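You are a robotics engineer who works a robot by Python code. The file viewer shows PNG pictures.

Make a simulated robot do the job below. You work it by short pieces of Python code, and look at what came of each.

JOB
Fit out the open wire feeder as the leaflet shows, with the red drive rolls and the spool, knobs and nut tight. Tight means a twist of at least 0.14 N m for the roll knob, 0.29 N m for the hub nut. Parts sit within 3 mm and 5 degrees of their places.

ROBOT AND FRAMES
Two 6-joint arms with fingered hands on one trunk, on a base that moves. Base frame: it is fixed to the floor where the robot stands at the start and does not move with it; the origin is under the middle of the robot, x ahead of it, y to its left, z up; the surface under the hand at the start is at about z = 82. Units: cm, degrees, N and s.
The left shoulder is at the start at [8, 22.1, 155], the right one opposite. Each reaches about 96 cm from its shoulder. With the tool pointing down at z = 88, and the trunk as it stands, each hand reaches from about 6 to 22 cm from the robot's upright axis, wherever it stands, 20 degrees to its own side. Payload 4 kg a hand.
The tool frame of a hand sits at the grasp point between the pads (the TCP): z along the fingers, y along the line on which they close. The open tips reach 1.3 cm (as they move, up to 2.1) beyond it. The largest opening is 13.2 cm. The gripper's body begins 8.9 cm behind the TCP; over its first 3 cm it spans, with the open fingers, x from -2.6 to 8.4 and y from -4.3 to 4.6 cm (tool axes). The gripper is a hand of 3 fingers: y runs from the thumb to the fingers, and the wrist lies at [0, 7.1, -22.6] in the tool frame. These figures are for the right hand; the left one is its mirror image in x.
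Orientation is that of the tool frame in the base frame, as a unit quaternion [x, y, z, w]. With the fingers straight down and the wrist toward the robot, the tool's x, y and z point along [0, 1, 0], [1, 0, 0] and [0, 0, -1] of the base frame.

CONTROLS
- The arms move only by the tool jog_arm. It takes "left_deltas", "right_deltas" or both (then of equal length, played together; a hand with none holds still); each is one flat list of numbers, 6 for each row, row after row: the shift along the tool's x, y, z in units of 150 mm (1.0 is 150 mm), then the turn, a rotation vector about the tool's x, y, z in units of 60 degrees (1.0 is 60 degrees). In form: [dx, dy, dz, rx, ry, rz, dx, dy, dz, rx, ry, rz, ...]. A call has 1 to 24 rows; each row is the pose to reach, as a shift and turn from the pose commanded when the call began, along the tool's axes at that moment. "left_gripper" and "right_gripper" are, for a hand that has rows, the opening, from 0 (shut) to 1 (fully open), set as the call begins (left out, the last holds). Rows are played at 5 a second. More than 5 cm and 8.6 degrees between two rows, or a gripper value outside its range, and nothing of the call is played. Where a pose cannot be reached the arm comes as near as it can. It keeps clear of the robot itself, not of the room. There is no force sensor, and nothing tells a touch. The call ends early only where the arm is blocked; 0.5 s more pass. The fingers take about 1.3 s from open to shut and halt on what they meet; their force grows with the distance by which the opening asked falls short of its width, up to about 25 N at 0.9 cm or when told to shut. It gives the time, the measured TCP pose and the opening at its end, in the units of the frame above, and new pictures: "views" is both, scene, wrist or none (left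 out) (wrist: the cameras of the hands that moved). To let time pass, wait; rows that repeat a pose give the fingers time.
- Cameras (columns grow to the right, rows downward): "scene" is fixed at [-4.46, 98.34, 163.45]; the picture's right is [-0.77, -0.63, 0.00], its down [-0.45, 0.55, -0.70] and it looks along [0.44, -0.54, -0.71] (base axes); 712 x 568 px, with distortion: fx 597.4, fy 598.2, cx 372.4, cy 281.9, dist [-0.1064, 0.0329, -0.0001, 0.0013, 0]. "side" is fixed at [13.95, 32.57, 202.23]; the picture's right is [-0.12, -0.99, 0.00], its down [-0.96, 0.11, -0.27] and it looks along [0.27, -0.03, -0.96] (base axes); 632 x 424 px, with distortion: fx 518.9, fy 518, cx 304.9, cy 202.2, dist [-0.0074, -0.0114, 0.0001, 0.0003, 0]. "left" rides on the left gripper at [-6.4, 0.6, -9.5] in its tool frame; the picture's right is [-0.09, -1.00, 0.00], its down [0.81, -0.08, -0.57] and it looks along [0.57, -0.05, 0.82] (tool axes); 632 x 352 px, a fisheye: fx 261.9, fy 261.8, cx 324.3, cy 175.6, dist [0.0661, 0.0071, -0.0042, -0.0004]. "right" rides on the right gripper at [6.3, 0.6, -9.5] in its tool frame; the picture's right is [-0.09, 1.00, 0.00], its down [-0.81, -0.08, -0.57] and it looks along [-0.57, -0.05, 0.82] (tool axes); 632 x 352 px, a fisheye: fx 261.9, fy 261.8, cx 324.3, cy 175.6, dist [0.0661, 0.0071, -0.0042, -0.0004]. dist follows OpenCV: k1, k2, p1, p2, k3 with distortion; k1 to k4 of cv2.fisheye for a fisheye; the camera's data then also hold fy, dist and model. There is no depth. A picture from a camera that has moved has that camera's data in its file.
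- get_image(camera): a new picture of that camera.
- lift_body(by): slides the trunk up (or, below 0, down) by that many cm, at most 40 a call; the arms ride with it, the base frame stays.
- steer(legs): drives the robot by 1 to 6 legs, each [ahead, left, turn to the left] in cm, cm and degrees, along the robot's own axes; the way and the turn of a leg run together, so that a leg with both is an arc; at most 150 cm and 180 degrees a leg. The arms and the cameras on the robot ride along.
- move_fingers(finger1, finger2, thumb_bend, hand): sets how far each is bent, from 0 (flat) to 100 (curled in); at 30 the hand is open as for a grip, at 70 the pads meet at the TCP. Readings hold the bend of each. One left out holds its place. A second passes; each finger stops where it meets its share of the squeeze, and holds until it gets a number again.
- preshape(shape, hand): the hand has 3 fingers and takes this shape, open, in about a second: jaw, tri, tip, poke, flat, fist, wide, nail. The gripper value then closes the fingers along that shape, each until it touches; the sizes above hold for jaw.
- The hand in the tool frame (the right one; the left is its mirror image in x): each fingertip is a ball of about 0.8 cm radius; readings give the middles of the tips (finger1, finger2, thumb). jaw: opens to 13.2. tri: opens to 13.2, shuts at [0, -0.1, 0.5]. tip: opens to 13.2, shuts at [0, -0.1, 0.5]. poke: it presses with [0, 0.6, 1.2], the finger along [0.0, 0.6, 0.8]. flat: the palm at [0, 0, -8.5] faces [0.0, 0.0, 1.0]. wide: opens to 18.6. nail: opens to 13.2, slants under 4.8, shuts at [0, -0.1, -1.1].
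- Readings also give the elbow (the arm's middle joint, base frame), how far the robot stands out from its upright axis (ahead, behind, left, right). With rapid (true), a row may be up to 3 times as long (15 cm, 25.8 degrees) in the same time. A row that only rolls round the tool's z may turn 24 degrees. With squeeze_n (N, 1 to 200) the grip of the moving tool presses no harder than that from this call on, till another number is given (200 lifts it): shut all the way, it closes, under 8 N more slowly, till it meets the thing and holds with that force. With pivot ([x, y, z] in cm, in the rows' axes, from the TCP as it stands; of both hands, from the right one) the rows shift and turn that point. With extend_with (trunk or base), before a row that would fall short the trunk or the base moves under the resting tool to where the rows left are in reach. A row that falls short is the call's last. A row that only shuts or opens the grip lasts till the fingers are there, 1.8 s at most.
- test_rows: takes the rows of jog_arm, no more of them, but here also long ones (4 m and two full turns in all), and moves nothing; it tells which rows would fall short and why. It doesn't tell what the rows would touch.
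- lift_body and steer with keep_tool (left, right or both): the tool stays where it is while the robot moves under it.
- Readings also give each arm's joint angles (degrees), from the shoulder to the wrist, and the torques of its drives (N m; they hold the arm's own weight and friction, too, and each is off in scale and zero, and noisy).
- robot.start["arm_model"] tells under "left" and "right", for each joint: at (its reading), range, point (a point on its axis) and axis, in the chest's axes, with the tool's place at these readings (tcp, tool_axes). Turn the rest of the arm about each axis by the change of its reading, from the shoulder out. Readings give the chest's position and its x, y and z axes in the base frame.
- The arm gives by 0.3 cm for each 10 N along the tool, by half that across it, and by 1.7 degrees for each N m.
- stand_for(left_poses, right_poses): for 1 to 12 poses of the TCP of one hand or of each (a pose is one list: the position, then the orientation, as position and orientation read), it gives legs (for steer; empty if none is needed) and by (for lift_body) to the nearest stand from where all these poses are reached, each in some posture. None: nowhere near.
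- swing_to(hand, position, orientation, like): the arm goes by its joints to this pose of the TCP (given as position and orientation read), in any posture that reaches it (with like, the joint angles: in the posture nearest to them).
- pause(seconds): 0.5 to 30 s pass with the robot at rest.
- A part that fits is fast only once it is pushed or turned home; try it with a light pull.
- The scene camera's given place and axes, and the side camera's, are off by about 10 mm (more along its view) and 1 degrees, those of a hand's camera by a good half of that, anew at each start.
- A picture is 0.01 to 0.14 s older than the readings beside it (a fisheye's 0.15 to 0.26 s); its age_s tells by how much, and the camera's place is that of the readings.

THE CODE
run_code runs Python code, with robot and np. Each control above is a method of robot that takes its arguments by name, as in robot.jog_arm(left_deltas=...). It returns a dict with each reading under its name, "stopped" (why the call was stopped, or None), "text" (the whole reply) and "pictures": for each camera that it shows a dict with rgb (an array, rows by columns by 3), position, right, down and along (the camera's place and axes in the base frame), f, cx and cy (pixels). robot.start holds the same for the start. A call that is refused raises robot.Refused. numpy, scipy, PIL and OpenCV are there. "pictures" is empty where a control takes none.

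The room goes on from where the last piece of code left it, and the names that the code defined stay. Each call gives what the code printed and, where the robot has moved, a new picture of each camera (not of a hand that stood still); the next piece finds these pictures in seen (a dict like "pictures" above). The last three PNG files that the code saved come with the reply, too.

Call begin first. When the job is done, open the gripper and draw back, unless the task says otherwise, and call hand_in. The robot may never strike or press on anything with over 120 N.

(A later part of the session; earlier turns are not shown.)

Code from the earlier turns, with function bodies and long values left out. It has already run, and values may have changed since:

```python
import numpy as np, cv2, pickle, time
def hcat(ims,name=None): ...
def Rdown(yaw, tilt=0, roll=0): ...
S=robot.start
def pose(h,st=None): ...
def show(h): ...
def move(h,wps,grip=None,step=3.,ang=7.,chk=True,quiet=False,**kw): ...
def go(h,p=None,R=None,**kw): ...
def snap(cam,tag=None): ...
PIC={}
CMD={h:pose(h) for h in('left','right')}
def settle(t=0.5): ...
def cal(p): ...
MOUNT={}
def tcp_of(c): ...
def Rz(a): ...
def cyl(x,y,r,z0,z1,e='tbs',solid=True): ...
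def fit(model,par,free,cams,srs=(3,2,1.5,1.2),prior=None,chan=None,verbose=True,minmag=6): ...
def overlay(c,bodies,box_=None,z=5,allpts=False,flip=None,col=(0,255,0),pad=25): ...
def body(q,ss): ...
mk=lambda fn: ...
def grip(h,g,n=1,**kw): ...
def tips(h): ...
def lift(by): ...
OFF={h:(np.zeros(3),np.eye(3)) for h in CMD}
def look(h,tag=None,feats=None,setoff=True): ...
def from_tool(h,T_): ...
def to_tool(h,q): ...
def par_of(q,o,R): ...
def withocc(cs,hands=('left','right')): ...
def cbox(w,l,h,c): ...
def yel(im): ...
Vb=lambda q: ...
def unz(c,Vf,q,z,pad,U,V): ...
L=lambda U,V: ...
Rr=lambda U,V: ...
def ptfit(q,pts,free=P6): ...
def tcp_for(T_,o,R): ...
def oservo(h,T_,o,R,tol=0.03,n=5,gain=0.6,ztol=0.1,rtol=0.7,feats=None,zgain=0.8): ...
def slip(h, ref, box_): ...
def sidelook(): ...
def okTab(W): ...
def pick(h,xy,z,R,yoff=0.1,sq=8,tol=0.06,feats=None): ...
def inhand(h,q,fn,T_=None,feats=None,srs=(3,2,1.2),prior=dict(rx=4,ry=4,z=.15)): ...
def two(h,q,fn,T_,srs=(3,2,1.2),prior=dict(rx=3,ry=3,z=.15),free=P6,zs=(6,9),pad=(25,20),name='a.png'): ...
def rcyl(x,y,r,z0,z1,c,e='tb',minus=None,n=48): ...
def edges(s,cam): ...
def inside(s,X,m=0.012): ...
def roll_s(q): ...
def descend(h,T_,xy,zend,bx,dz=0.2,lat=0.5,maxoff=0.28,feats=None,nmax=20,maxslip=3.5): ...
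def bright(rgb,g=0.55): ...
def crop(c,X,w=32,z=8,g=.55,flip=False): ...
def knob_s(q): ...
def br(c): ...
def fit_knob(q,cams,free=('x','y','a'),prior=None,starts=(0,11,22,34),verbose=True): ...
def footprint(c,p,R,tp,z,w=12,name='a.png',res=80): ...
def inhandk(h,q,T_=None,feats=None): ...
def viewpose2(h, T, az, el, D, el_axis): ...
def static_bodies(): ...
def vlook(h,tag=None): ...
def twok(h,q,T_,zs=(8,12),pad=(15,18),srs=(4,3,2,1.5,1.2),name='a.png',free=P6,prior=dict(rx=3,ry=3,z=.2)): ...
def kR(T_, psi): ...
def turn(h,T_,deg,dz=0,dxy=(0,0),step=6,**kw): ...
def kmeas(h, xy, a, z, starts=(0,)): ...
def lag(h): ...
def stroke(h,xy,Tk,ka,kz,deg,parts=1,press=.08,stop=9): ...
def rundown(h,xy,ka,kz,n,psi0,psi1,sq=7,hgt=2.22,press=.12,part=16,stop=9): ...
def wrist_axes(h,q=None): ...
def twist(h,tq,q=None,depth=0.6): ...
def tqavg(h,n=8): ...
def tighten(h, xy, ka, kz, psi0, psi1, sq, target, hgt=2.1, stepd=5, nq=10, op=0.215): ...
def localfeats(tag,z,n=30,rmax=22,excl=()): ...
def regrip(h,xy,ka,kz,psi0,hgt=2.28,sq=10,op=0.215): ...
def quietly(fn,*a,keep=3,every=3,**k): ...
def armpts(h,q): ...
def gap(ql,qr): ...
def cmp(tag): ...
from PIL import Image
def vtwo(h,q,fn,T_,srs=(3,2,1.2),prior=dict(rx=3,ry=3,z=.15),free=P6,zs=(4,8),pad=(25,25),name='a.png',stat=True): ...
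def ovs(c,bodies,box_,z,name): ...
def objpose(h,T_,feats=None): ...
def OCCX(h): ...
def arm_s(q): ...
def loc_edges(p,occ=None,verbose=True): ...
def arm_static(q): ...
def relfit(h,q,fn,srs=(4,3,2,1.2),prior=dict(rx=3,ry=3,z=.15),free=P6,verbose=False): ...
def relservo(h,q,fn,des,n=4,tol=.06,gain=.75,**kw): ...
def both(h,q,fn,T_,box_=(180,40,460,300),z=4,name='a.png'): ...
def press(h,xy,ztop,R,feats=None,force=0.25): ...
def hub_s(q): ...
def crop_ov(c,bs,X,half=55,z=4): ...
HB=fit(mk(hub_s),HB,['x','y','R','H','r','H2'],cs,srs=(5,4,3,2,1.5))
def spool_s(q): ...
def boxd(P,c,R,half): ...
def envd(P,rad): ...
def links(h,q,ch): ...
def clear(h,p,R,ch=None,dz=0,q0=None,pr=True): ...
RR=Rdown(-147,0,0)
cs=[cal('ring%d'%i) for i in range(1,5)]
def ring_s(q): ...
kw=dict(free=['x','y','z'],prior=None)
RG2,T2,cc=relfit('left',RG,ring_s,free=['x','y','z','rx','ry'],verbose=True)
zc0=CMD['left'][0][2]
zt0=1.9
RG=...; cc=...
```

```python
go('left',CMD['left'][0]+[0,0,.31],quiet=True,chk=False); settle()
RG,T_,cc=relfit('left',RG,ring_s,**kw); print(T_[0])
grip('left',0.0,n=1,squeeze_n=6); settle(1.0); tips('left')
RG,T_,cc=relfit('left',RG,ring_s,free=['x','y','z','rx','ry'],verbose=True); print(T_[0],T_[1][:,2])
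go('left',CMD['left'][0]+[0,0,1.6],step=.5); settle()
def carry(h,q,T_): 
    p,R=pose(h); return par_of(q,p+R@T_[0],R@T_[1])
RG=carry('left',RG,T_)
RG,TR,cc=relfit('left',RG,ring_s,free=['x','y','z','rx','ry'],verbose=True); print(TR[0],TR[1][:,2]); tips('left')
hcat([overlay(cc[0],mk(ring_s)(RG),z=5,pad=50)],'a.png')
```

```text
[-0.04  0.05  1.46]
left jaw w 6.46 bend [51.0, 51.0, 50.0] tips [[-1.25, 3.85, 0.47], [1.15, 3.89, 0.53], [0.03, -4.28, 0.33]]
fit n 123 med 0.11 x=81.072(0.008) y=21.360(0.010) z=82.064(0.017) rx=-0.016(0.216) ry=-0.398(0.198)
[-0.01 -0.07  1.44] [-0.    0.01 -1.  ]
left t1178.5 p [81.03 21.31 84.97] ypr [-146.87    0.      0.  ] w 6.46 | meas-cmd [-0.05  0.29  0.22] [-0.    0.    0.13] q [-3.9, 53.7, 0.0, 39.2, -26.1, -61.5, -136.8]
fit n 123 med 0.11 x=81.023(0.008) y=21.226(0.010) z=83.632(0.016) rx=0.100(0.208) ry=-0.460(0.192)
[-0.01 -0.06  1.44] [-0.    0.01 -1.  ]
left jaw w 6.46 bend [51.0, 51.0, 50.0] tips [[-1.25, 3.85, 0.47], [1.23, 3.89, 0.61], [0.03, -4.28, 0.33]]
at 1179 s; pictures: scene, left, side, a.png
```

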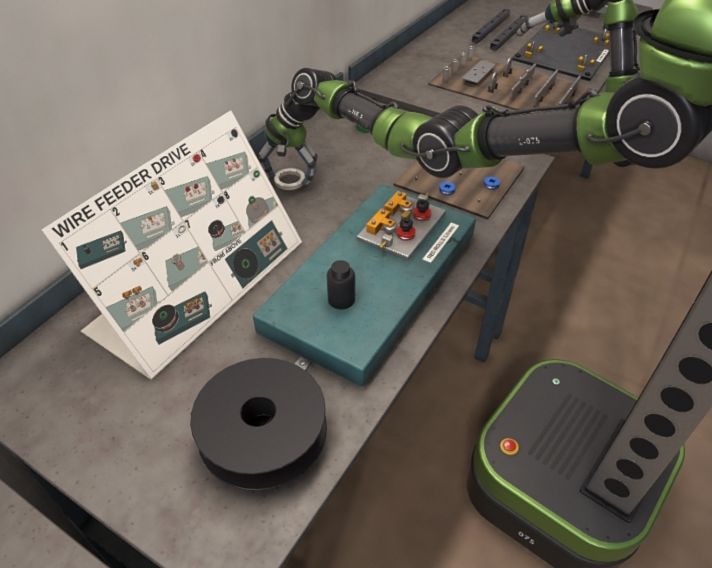

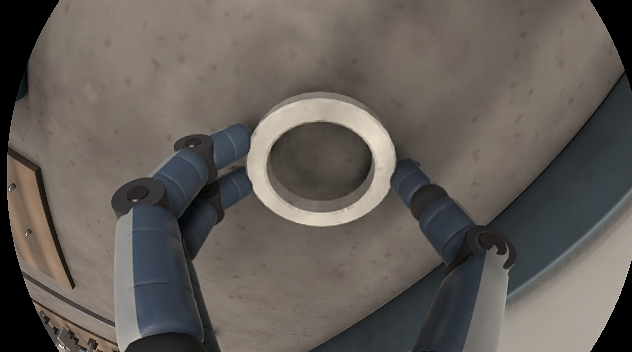

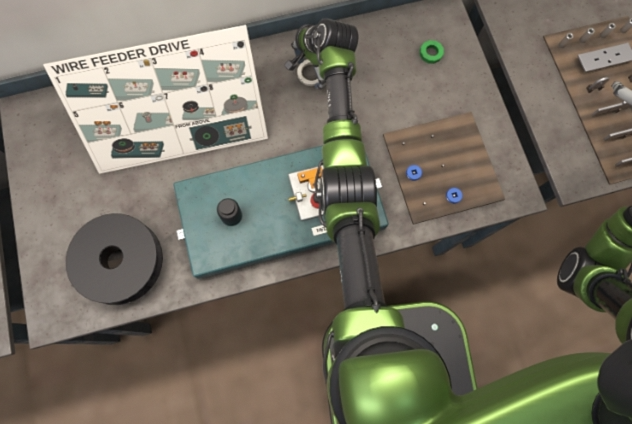

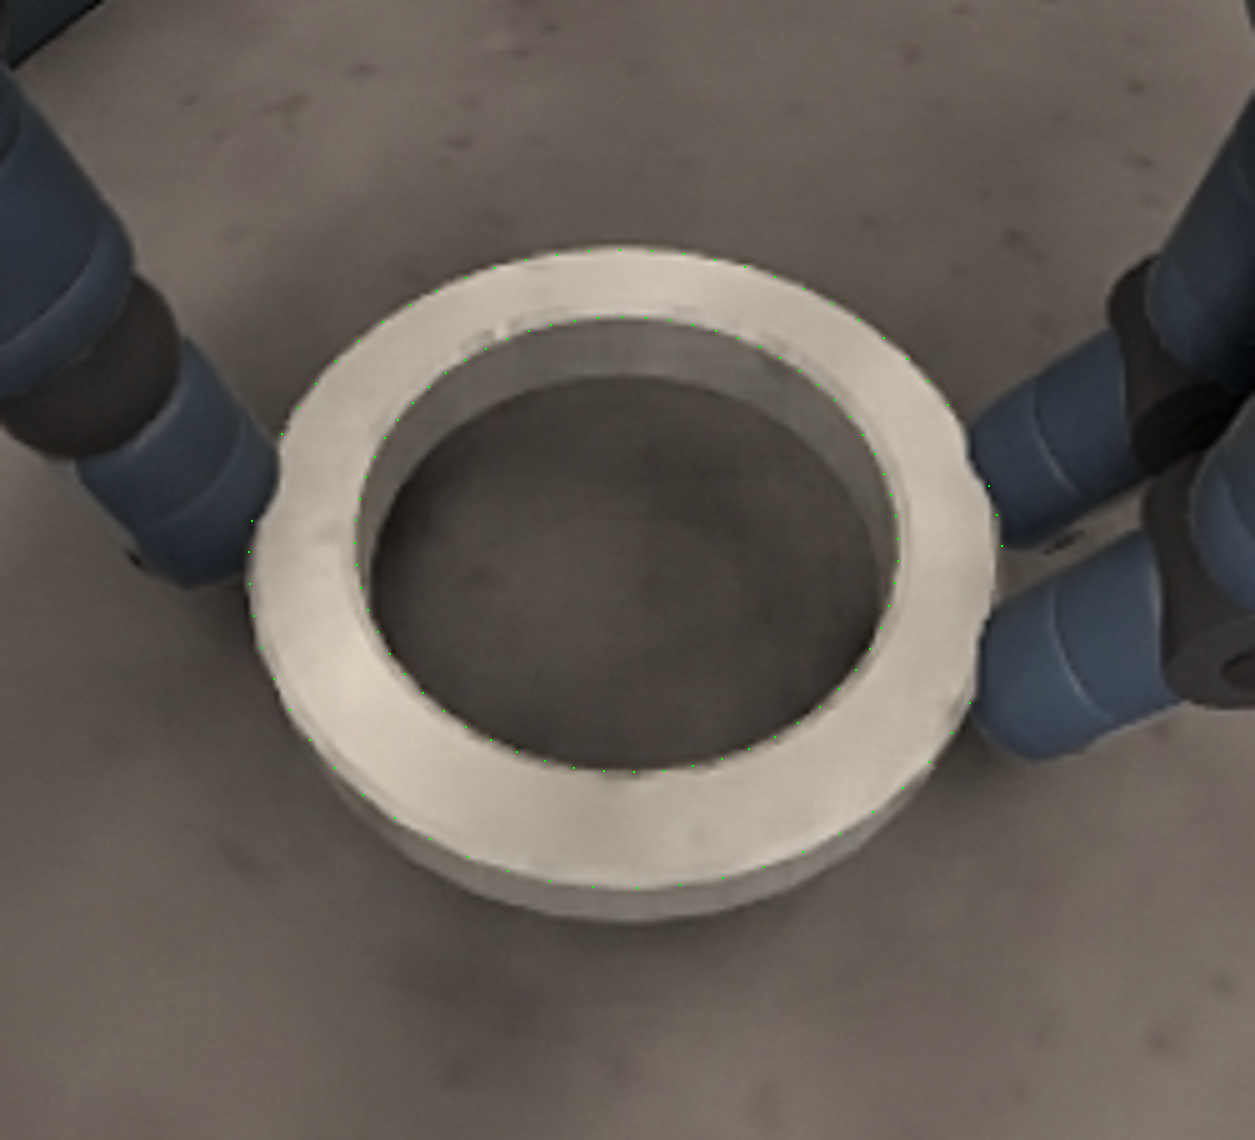

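```python
move('left',[([80,21,89],RR),([72,22,93],Rdown(-143,0,0))],step=2.2)
lift(21)
move('left',[([62,25,107],Rdown(-135,0,0)),([52,35,102],Rdown(-118,0,0)),([45.1,43.9,99.5],Rdown(-105,0,0))],step=2.2); settle()
RG=carry('left',RG,TR); RG,TR,cc=relfit('left',RG,ring_s,free=['x','y','z','rx','ry'],verbose=True); print(TR[0],TR[1][:,2])
try: look('left')
except Exception as e: print(e)
snap('left','hub3')
hcat([overlay(br(cal('last_left')),mk(ring_s)(RG)+mk(hub_s)(HB),z=5,pad=50,flip=False)],'a.png')
```

```text
left t1181.1 p [71.9  22.51 93.38] ypr [-142.87    0.15    0.05] w 6.46 | meas-cmd [-0.1   0.51  0.38] [ 0.05 -0.15  0.13] q [-3.8, 38.8, 0.0, 81.4, -24.9, -87.8, -145.4]
None [0.41, -0.05, 149.74] [-75.3, 8.7]
left t1184.9 p [ 71.82  22.43 114.46] ypr [-142.87    0.1    -0.05] w 6.46 | meas-cmd [-0.18  0.43  0.46] [ 0.1  -0.05  0.13] q [-3.8, 38.8, 0.0, 81.7, -24.9, -88.1, -145.6]
right t1184.9 p [ 54.89 -44.13 127.7 ] ypr [-125.     -0.03   44.86] w 9.99 | meas-cmd [-0.11 -0.13 -0.3 ] [ 0.06  0.13 -0.  ] q [32.4, 18.4, 0.0, 133.7, 39.1, -102.2, 102.1]
left t1189.3 p [44.93 44.29 99.85] ypr [-105.17   -0.05   -0.34] w 6.48 | meas-cmd [-0.17  0.39  0.35] [ 0.04  0.34 -0.17] q [23.8, 2.1, 0.0, 111.1, -30.1, -86.0, -134.3]
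fit n 119 med 0.14 x=44.886(0.013) y=44.478(0.005) z=98.370(0.018) rx=0.591(0.230) ry=-0.153(0.229)
[-0.02 -0.08  1.43] [ 0.    0.01 -1.  ]
loc n 33 med 0.06 corr [ 0.01 -0.05 -0.03 -0.    0.01 -0.03]
  true tcp [44.91 44.35 99.77] [-105.09    0.06   -0.35] true-cmd [-0.19  0.45  0.27]
at 1190 s; pictures: scene, right, left, side, a.png
```

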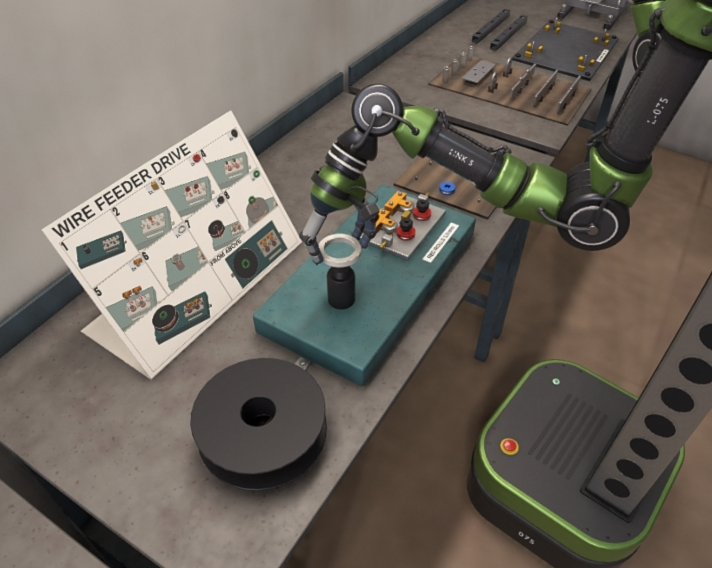

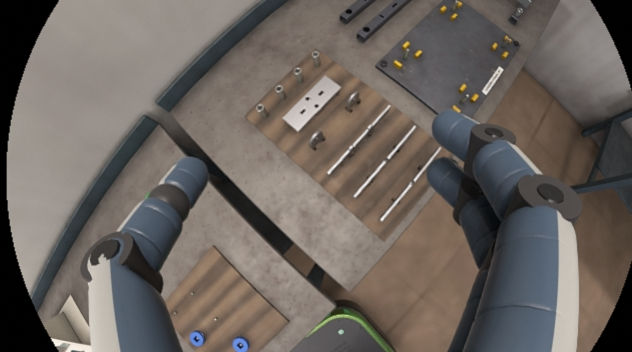

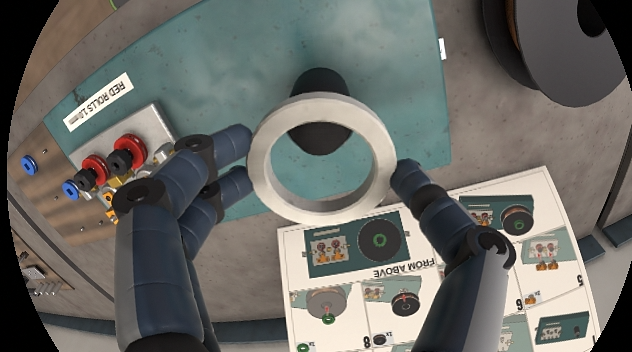

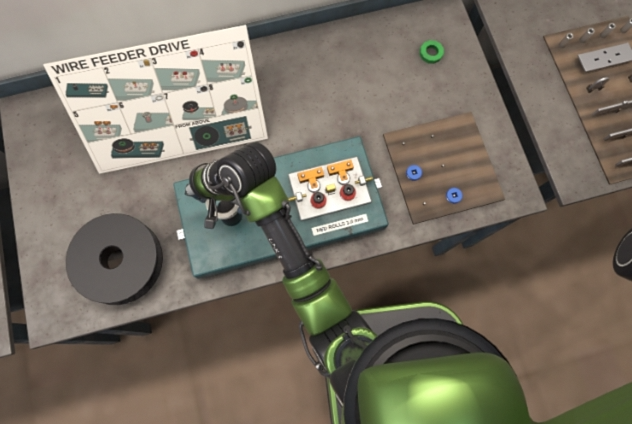

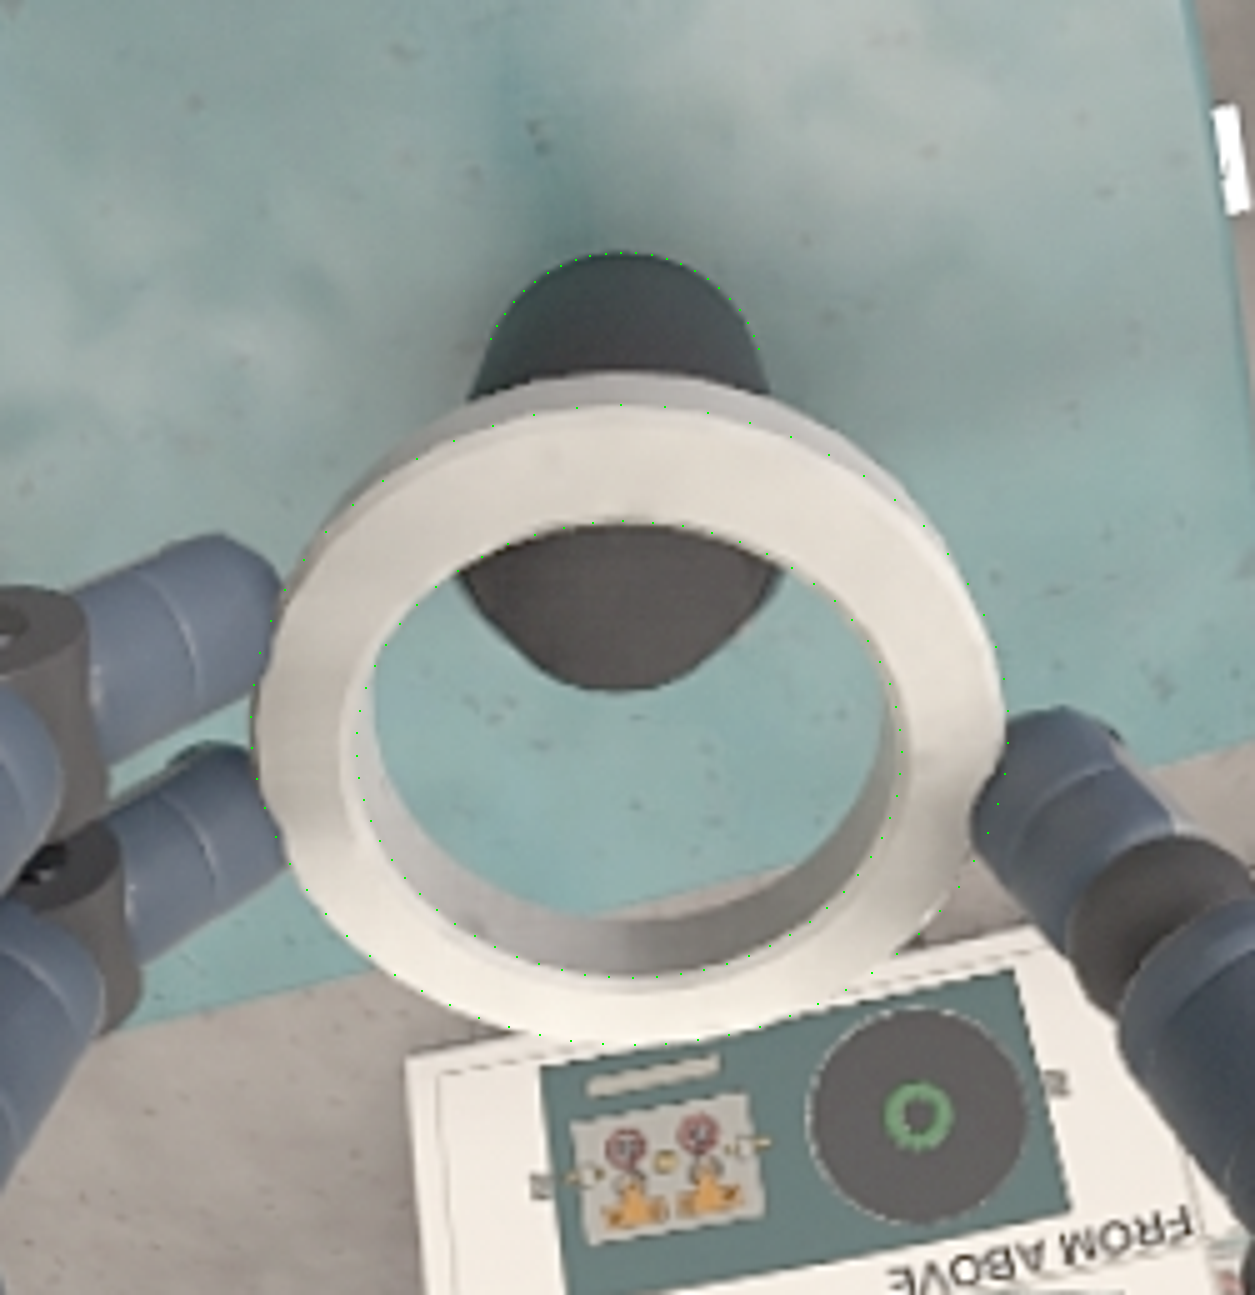

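```python
TR=(np.array([-0.01,-0.07,1.44]),TR[1])
a,b,c=objpose('left',TR); Rring=Rz(np.degrees(np.arctan2(b[1,0],b[0,0])))
HC=np.array([44.94,44.28])
oservo('left',TR,[HC[0],HC[1],95.8],Rring,tol=.1,n=2,ztol=.3,gain=.8)
oservo('left',TR,[HC[0],HC[1],93.7],Rring,tol=.05,n=3,ztol=.2,gain=.7)
c=look('left','hub4'); RG=par_of(RG,*from_tool('left',TR)) if False else par_of(RG,*(lambda t:(t[0]+t[1]@TR[0],t[1]@TR[1]))(tcp_of(c)))
cc=withocc([c],['left'])
RG=fit(mk(ring_s),RG,['x','y','z','rx','ry'],cc,srs=(2,1.2))
def hubtop_s(q): 
    a=cyl(0,0,q['r'],q['H'],q['H2'],'t'); a['n']=48; return [a]
hb=fit(mk(hubtop_s),HB,['x','y'],cc,srs=(3,2,1.2))
hcat([overlay(br(c),mk(ring_s)(RG)+mk(hub_s)(HB),z=6,pad=20,flip=False)],'a.png')
```

```text
os 0 err(F) [ 0.01 -0.14 -2.53] [-0.58 -0.21 -0.  ]
  os 1 err(F) [ 0.01 -0.02 -0.55] [-0.17 -0.    0.01]
  os 2 err(F) [-0.04 -0.07 -0.1 ] [-0.18  0.03  0.02]
  os 0 err(F) [-0.04 -0.06 -2.19] [-0.18  0.03  0.04]
  os 1 err(F) [-0.01  0.06 -0.54] [-0.19  0.09  0.02]
  os 2 err(F) [-0.1   0.03 -0.1 ] [-0.18  0.06  0.02]
  os 3 err(F) [ 0.06 -0.03  0.03] [-0.22  0.06  0.01]
loc n 36 med 0.08 corr [-0.07 -0.02 -0.09  0.04  0.04 -0.06]
  true tcp [44.87 44.22 95.11] [-105.11   -0.15    0.02] true-cmd [-0.16  0.45  0.34]
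fit n 118 med 0.15 x=44.872(0.012) y=44.298(0.005) z=93.673(0.017) rx=0.127(0.224) ry=-0.296(0.213)
fit n 40 med 0.13 x=44.961(0.008) y=44.243(0.007)
at 1198 s; pictures: scene, left, side, a.png
```

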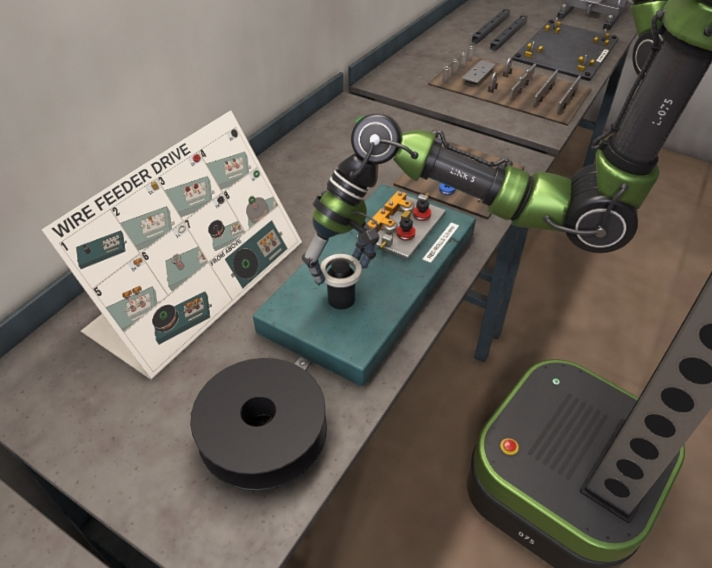

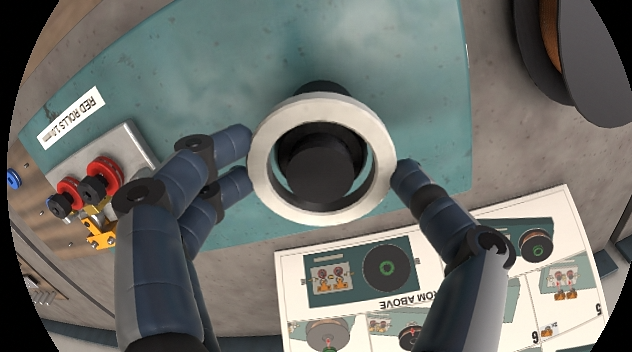

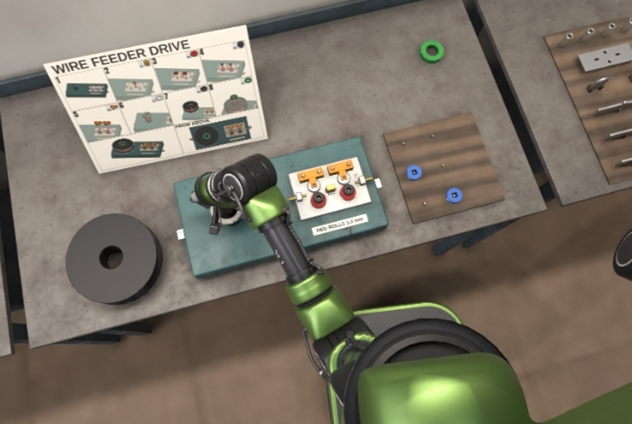

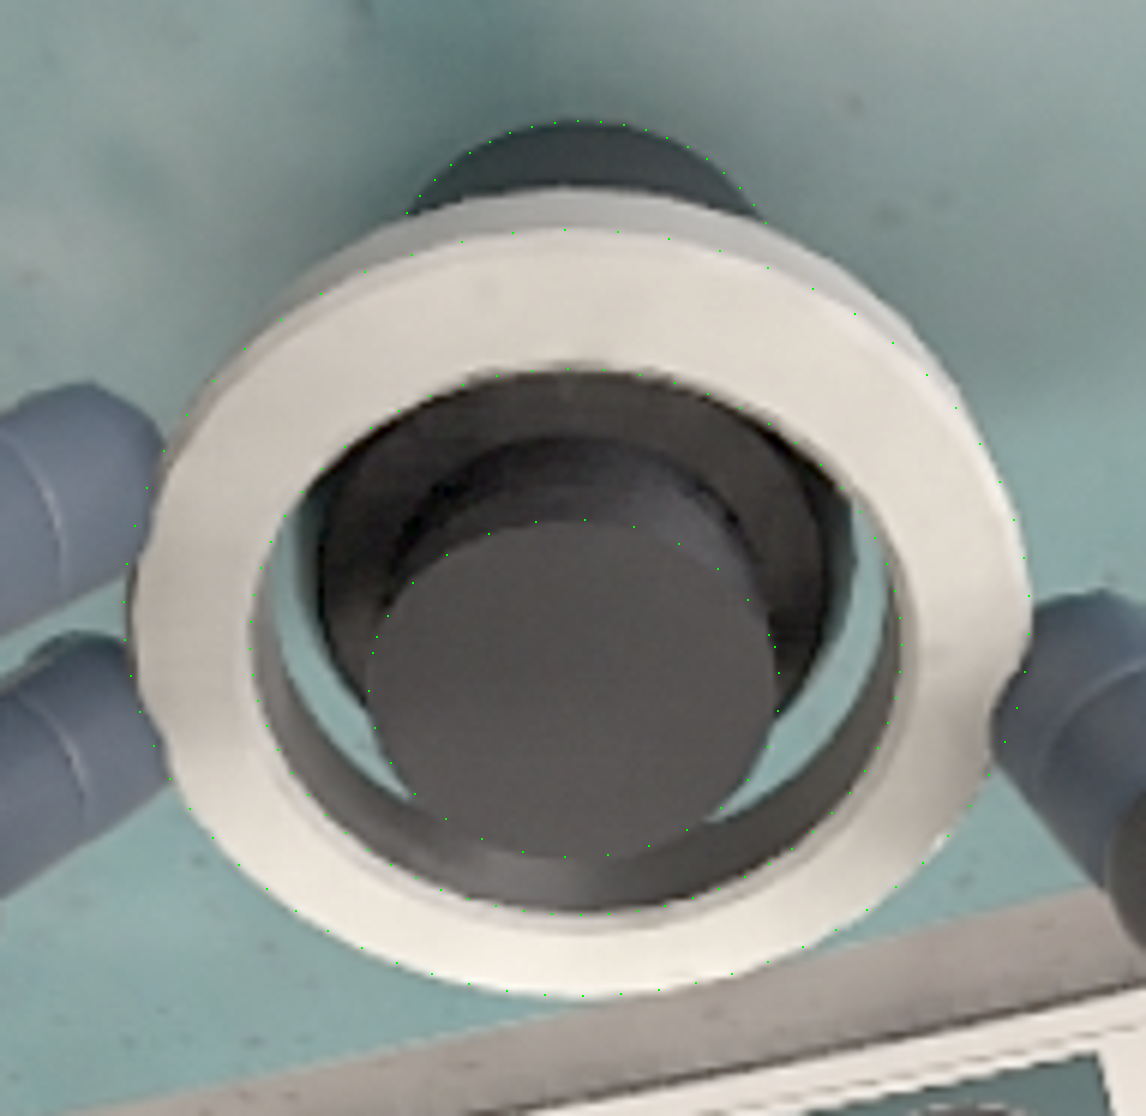

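```python
HB.update(x=44.955,y=44.255); HC=np.array([44.955,44.255])
def desc2(h,q,fn,T_,xy,zend,dzs,free=['x','y','z','rx','ry'],maxoff=.22,maxslip=.2,lat=.55,feats=None):
    a,b,c=objpose(h,T_,feats); z0=OFF[h][0][2]
    for dz in dzs:
        e=np.r_[xy,0]-a; dz=min(dz,max(a[2]-zend,.1))
        go(h,CMD[h][0]+[lat*e[0],lat*e[1],-dz],quiet=True,chk=False,step=.4); settle()
        a,b,c=objpose(h,T_,feats); cc=withocc([c],[h]); q=fit(mk(fn),par_of(q,a,b),free,cc,srs=(2.5,1.2),verbose=False); T2=to_tool(h,q); give=OFF[h][0][2]-z0
        print(' z',a-np.r_[xy,0],'give %.2f'%give,'slip',T2[0]-T_[0],'tilt %.1f %.1f'%(q['rx'],q['ry']),'tq',S[h+'_joint torques'][1],S[h+'_joint torques'][3])
        if give>maxoff or np.linalg.norm(T2[0]-T_[0])>maxslip: print('contact'); break
        if a[2]<zend+.03: print('reached'); break
    return q,cc
RG,cc=desc2('left',RG,ring_s,TR,HC,86.9,[.3]*6+[.6]*7+[.25]*8)
hcat([overlay(br(cc[0]),mk(ring_s)(RG)+mk(hub_s)(HB),z=5,pad=20,flip=False)],'a.png')
```

```text
z [ 0.02  0.02 93.37] give -0.00 slip [-0.01 -0.01  0.  ] tilt 0.1 -0.3 tq 8.49 8.09
 z [-0.01  0.01 92.99] give -0.08 slip [-0.01 -0.01 -0.  ] tilt 0.2 -0.3 tq 8.34 8.28
 z [ 0.04  0.   92.77] give -0.01 slip [-0.   -0.01  0.  ] tilt 0.0 -0.3 tq 8.56 8.04
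 z [-0.03  0.01 92.47] give -0.00 slip [-0.   -0.01 -0.  ] tilt 0.1 -0.4 tq 8.38 8.3
 z [ 0.06 -0.01 92.19] give 0.01 slip [-0.   -0.01  0.01] tilt 0.1 -0.4 tq 9.03 7.96
 z [ 0.01 -0.02 91.92] give 0.04 slip [-0.02 -0.01 -0.02] tilt 0.3 -0.4 tq 8.6 8.51
 z [-0.02  0.05 91.2 ] give -0.07 slip [-0.02 -0.01 -0.02] tilt 0.1 -0.3 tq 8.26 7.74
 z [-0.07  0.08 90.62] give -0.05 slip [-0.01 -0.   -0.01] tilt -0.1 -0.2 tq 8.4 8.36
 z [ 0.02 -0.02 90.15] give 0.07 slip [-0.01 -0.    0.02] tilt 0.0 -0.2 tq 7.91 8.85
 z [ 0.03 -0.04 89.41] give -0.06 slip [-0.03 -0.04  0.09] tilt 1.5 -0.3 tq 7.97 8.47
 z [-0.13  0.06 88.75] give -0.13 slip [-0.01 -0.    0.04] tilt -0.1 0.1 tq 8.12 7.98
 z [-0.01 -0.09 88.13] give -0.14 slip [-0.01 -0.03  0.11] tilt 0.9 -0.1 tq 8.29 8.66
 z [ 0.03 -0.05 87.55] give -0.12 slip [-0.01 -0.03  0.07] tilt 0.7 -0.4 tq 8.45 8.45
 z [ 0.04 -0.01 87.31] give -0.11 slip [-0.03 -0.02  0.06] tilt 1.1 -0.4 tq 8.85 8.06
 z [-0.01 -0.01 87.05] give -0.13 slip [-0.03 -0.01  0.08] tilt 1.1 0.1 tq 8.25 8.4
 z [ 0.05 -0.03 86.98] give -0.05 slip [-0.04 -0.01  0.07] tilt 0.8 0.2 tq 8.18 7.31
 z [ 0.05 -0.04 86.94] give 0.02 slip [-0.04 -0.01  0.06] tilt 0.7 0.2 tq 8.49 7.37
 z [ 0.07  0.   86.93] give 0.11 slip [-0.04  0.04  0.03] tilt 0.1 0.6 tq 7.95 6.54
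 z [ 0.06  0.   86.93] give 0.20 slip [-0.06  0.01  0.1 ] tilt 1.6 0.2 tq 5.69 6.5
 z [ 0.05 -0.   86.95] give 0.32 slip [-0.04  0.    0.08] tilt 1.1 0.1 tq 4.69 5.13
contact
at 1221 s; pictures: scene, left, side, a.png
```

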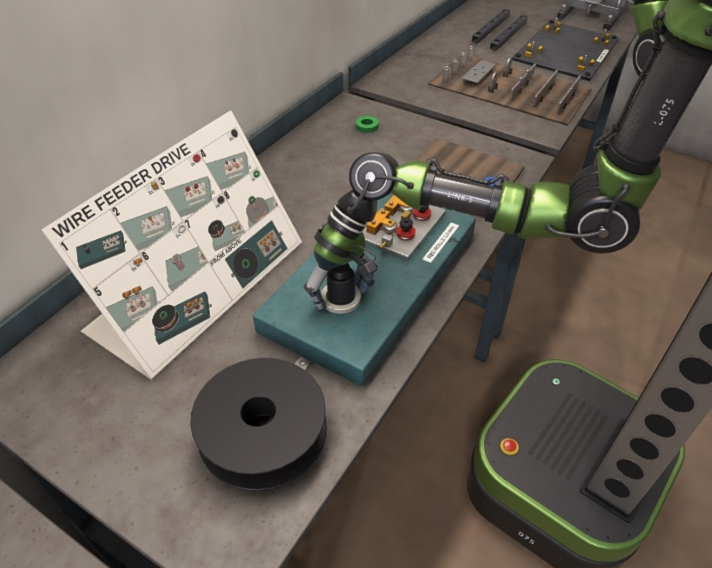

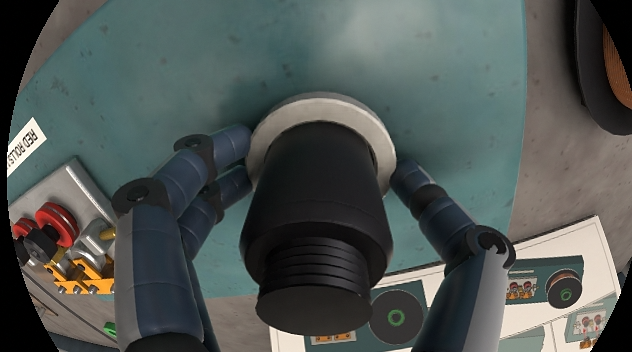

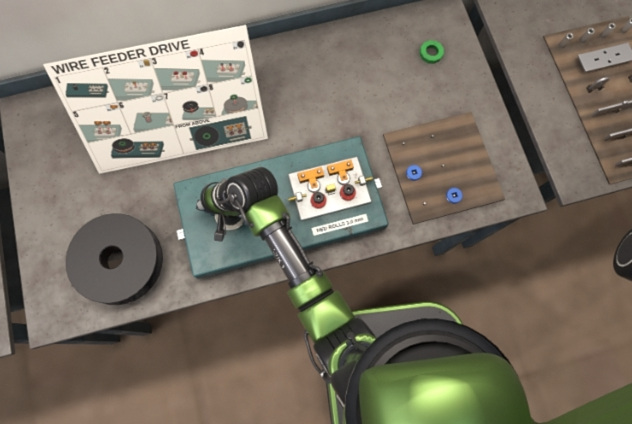

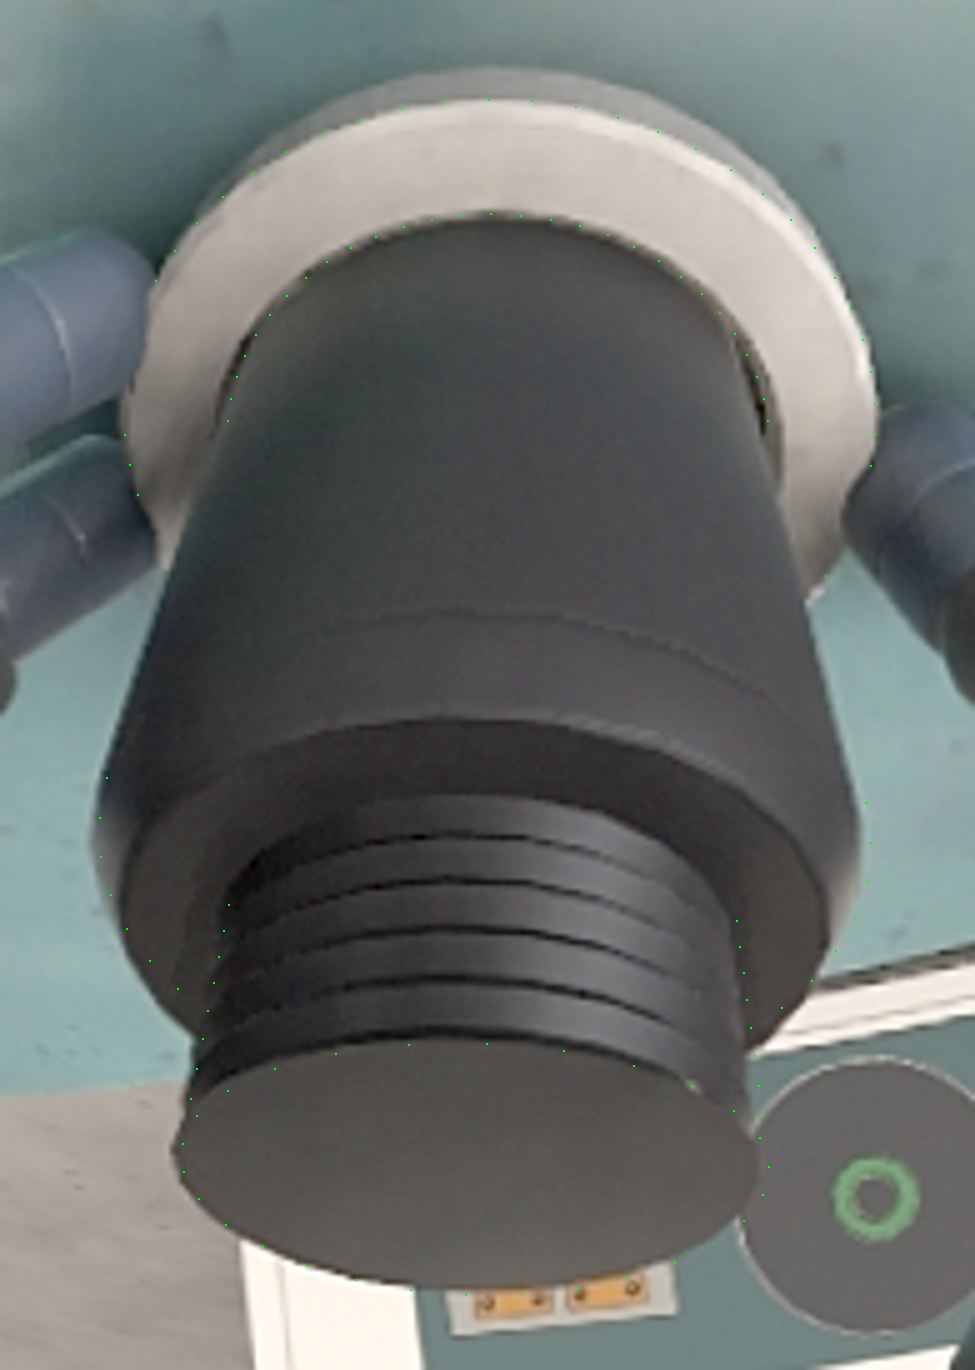

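```python
PIC['hub5']=PIC['last_left']
go('left',CMD['left'][0]+[0,0,.4],quiet=True,chk=False); settle()
grip('left',0.66,n=1); settle(); tips('left')
go('left',CMD['left'][0]+[0,0,5],step=1.2); settle(); look('left','hub6')
go('left',CMD['left'][0]+[0,0,7],step=2); settle(); look('left','hub7')
cs=withocc([cal('hub6'),cal('hub7')],[]) if False else [cal('hub6'),cal('hub7')]
def hub_s(q):
    a=cyl(0,0,q['R'],q.get('H0',1.0),q['H1'],'ts'); b=cyl(0,0,q['R2'],q['H1'],q['H'],'t'); c=cyl(0,0,q['r'],q['H'],q['H2'],'t')
    for s in(a,b,c): s['n']=48
    return [a,b,c]
HB.update(H1=5.6,R2=2.2,H=6.3)
HB=fit(mk(hub_s),HB,['x','y','R','R2','H1','H','r','H2'],cs+[cal('hub5'),cal('hub4')][:1],srs=(5,4,3,2,1.2))
rg=dict(RG,x=HB['x'],y=HB['y'],z=86.88,rx=0,ry=0)
rg=fit(lambda q,c=None:[body(q,ring_s(q)),body(HB,[dict(s,e='') for s in hub_s(HB)])],rg,['x','y','z'],cs,srs=(3,2,1.2))
hcat([crop_ov(c,mk(hub_s)(HB)+mk(ring_s)(rg),[HB['x'],HB['y'],91],half=hf,z=zz) for c,hf,zz in zip(cs,(90,60),(4,6))],'a.png')
```

```text
left jaw w 8.81 bend [44.0, 44.0, 43.0] tips [[-1.25, 5.17, 0.45], [1.25, 5.09, 0.59], [-0.03, -5.21, 0.41]]
left t1225.3 p [44.79 44.16 93.33] ypr [-105.06   -0.24   -0.08] w 8.81 | meas-cmd [-0.16  0.37  0.2 ] [-0.21  0.14 -0.06] q [23.8, -0.2, 0.0, 102.7, -30.7, -76.9, -128.7]
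loc n 37 med 0.10 corr [-0.02 -0.05 -0.02  0.04  0.13 -0.03]
  true tcp [44.68 44.18 93.33] [-105.07   -0.18    0.05] true-cmd [-0.27  0.39  0.2 ]
left t1227.2 p [ 44.53  44.08 100.34] ypr [-105.06   -0.23    0.03] w 8.81 | meas-cmd [-0.42  0.29  0.21] [-0.23  0.03 -0.06] q [24.0, 1.7, 0.0, 112.7, -29.8, -87.0, -134.8]
loc n 33 med 0.09 corr [ 0.05  0.11 -0.06  0.03  0.02  0.04]
  true tcp [ 44.47  44.16 100.4 ] [-105.09   -0.19    0.09] true-cmd [-0.48  0.37  0.28]
fit n 307 med 0.34 x=44.954(0.009) y=44.241(0.004) R=2.526(0.006) R2=2.201(0.006) H1=5.741(0.027) H=6.566(0.011) r=1.595(0.004) H2=8.036(0.007)
fit n 139 med 0.30 x=44.795(0.009) y=44.314(0.006) z=86.991(0.034)
at 1228 s; pictures: scene, left, side, a.png
```

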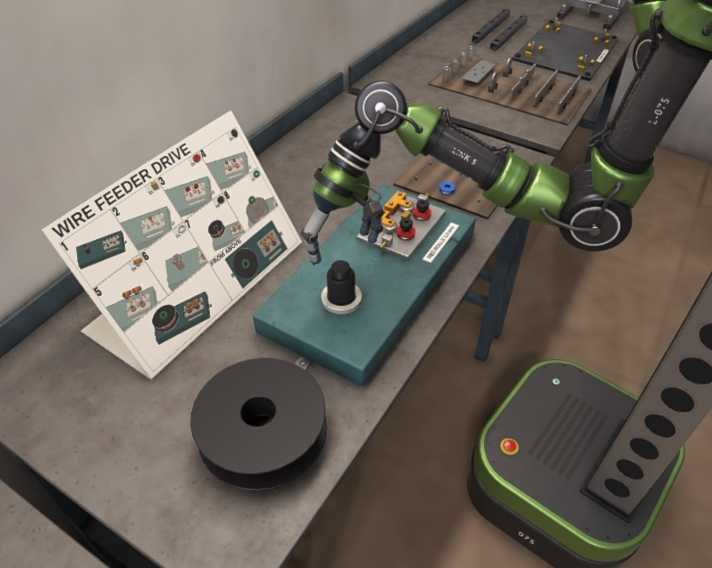

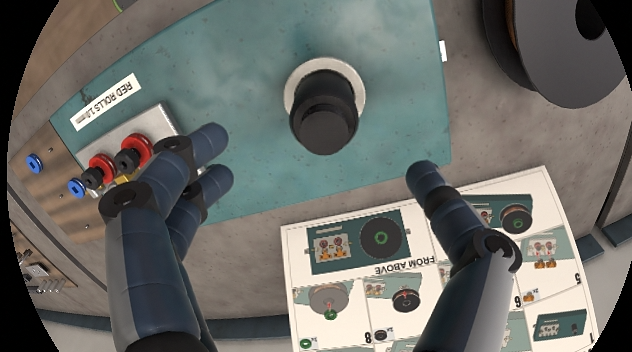

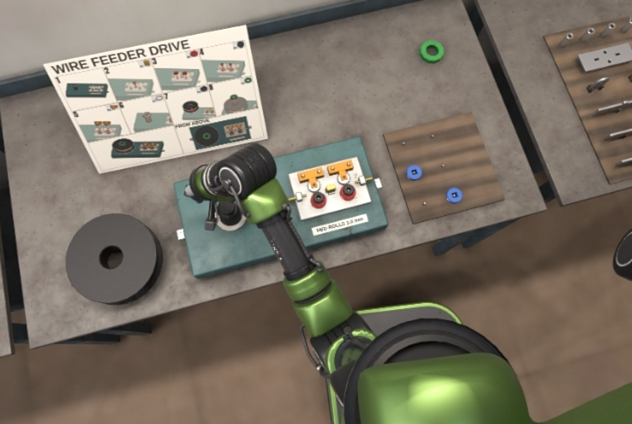

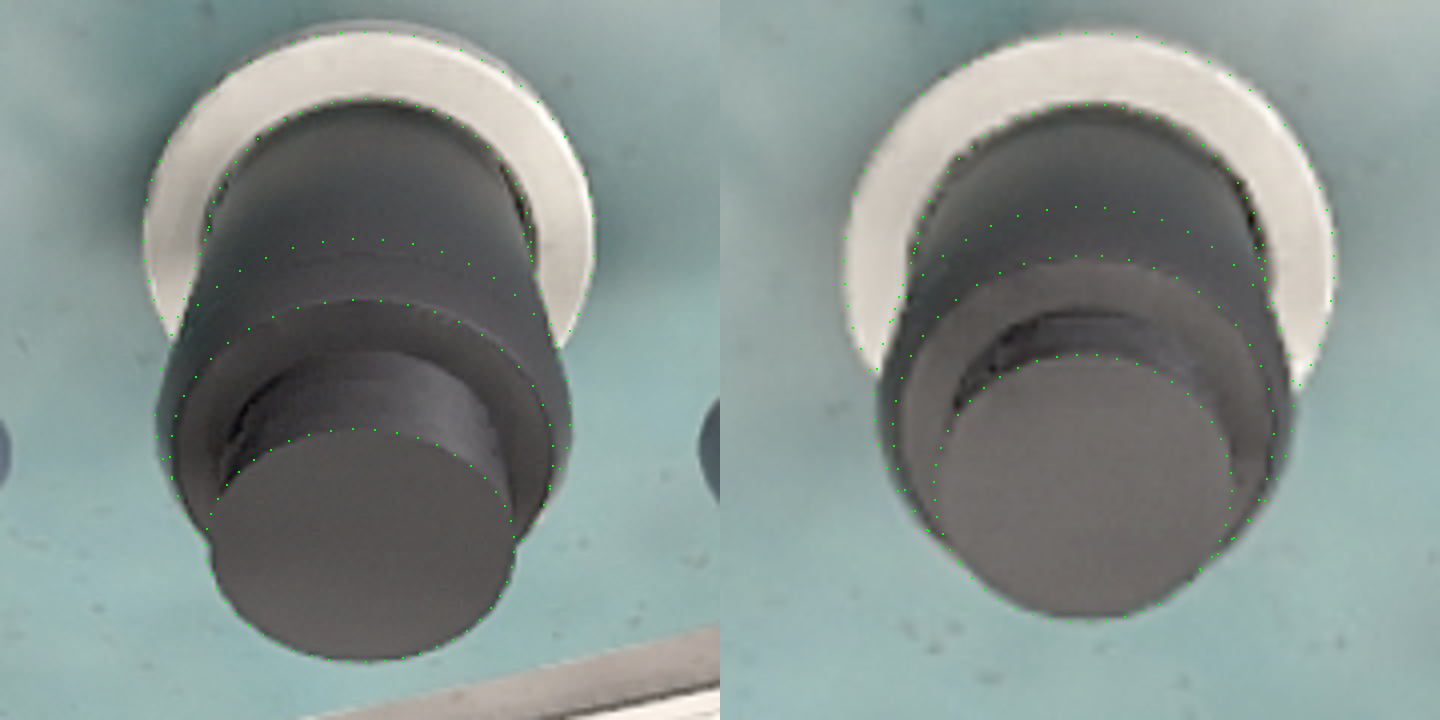

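```python
for dz in (0,-10):
  for p,R in(([24,56,96],Rdown(-50,0,-20)),([20,58,92],Rdown(-55,0,-28)),([17,62,88],Rdown(-65,0,-30)),([30,54,98],Rdown(-45,0,-10))):
    clear('left',p,R,dz=dz); print('   cam',p+R@MOUNT['left'][0],'z',R[:,2])
```

```text
left [24 56 96] [-50.   0. -20.] 0 [52, 8, 96, -46, -107, -121] elbow [ 13.  29. 113.] min spool 11.8
   cam [ 22.3   53.79 107.08] z [-0.26 -0.22 -0.94]
left [20 58 92] [-55.   0. -28.] 0 [56, 9, 85, -48, -99, -127] elbow [ 13.  30. 113.] min spool 8.2
   cam [ 19.4   56.85 103.35] z [-0.38 -0.27 -0.88]
left [17 62 88] [-65.   0. -30.] 0 [60, 11, 76, -49, -85, -132] elbow [ 13.  31. 114.] min spool 5.8
   cam [16.57 61.14 99.38] z [-0.45 -0.21 -0.87]
left [30 54 98] [-45.   0. -10.] 0 [45, 7, 101, -44, -111, -109] elbow [ 14.  28. 113.] min hub 14.4
   cam [ 27.17  50.32 108.44] z [-0.12 -0.12 -0.98]
left [24 56 96] [-50.   0. -20.] -10 unreachable
   cam [ 22.3   53.79 107.08] z [-0.26 -0.22 -0.94]
left [20 58 92] [-55.   0. -28.] -10 [55, 11, 100, -51, -110, -139] elbow [ 14.  31. 104.] min spool 8.2
   cam [ 19.4   56.85 103.35] z [-0.38 -0.27 -0.88]
left [17 62 88] [-65.   0. -30.] -10 [60, 10, 93, -49, -96, -144] elbow [ 13.  31. 103.] min spool 5.8
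   cam [16.57 61.14 99.38] z [-0.45 -0.21 -0.87]
left [30 54 98] [-45.   0. -10.] -10 unreachable
   cam [ 27.17  50.32 108.44] z [-0.12 -0.12 -0.98]
at 1228 s; pictures: none, as the robot has not moved
```

```python
views=[([27,55,96],Rdown(-45,0,20)),([21,57,90],Rdown(-50,0,30)),([17,62,86],Rdown(-62,0,35))]
for dz in (0,-10):
  for p,R in views:
    clear('left',p,R,dz=dz); print('   cam',p+R@MOUNT['left'][0],'z',R[:,2])
```

```text
left [27 55 96] [-45.   0.  20.] 0 [50, -13, 117, -38, -83, -90] elbow [  5.  18. 112.] min spool 13.7
   cam [ 20.91  48.06 102.74] z [ 0.24  0.24 -0.94]
left [21 57 90] [-50.   0.  30.] 0 [68, -21, 111, -31, -50, -95] elbow [  4.  13. 113.] min spool 12.1
   cam [13.54 49.96 95.03] z [ 0.38  0.32 -0.87]
left [17 62 86] [-62.   0.  35.] 0 [88, -15, 97, 6, -32, -140] elbow [  8.  16. 112.] min spool 13.6
   cam [ 7.89 56.48 90.12] z [ 0.51  0.27 -0.82]
left [27 55 96] [-45.   0.  20.] -10 [50, -8, 130, -38, -97, -102] elbow [  7.  21. 102.] min spool 13.7
   cam [ 20.91  48.06 102.74] z [ 0.24  0.24 -0.94]
left [21 57 90] [-50.   0.  30.] -10 [68, -21, 127, -26, -65, -105] elbow [  4.  13. 103.] min spool 12.1
   cam [13.54 49.96 95.03] z [ 0.38  0.32 -0.87]
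left [17 62 86] [-62.   0.  35.] -10 [88, -16, 115, 4, -48, -138] elbow [  8.  15. 103.] min spool 13.6
   cam [ 7.89 56.48 90.12] z [ 0.51  0.27 -0.82]
at 1228 s; pictures: none, as the robot has not moved
```

```python
views=[([27,57,97],Rdown(-50,0,12)),([19,66,88],Rdown(-65,0,20))]
for p,R in views: clear('left',p,R)
move('left',[([38,50,100],Rdown(-85,0,4)),views[0]]); settle(); snap('left','sp1')
move('left',[([20,62,95],Rdown(-58,0,16)),views[1]]); settle(); snap('left','sp2')
Image.fromarray(np.asarray(br(PIC['sp1'])['rgb'])).resize((1580,880),Image.LANCZOS).save('a.png')
Image.fromarray(np.asarray(br(PIC['sp2'])['rgb'])).resize((1580,880),Image.LANCZOS).save('b.png')
```

```text
left [27 57 97] [-50.   0.  12.] 0 [53, -6, 114, -36, -87, -104] elbow [  8.  22. 112.] min spool 13.8
left [19 66 88] [-65.   0.  20.] 0 [78, -5, 96, -13, -49, -131] elbow [  8.  23. 112.] min spool 10.6
left t1230.2 p [27.01 57.42 97.22] ypr [-50.    -0.04  12.21] w 8.81 | meas-cmd [0.01 0.42 0.22] [ 0.1  -0.19  0.  ] q [53.8, -6.2, 0.0, 114.9, -35.8, -86.9, -104.2]
left t1232.4 p [18.7  66.42 88.23] ypr [-64.77   0.02  19.95] w 8.81 | meas-cmd [-0.3   0.42  0.23] [-0.    0.05  0.23] q [79.3, -4.2, 0.0, 96.2, -12.5, -49.6, -132.3]
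at 1233 s; pictures: scene, left, side, a.png, b.png
```

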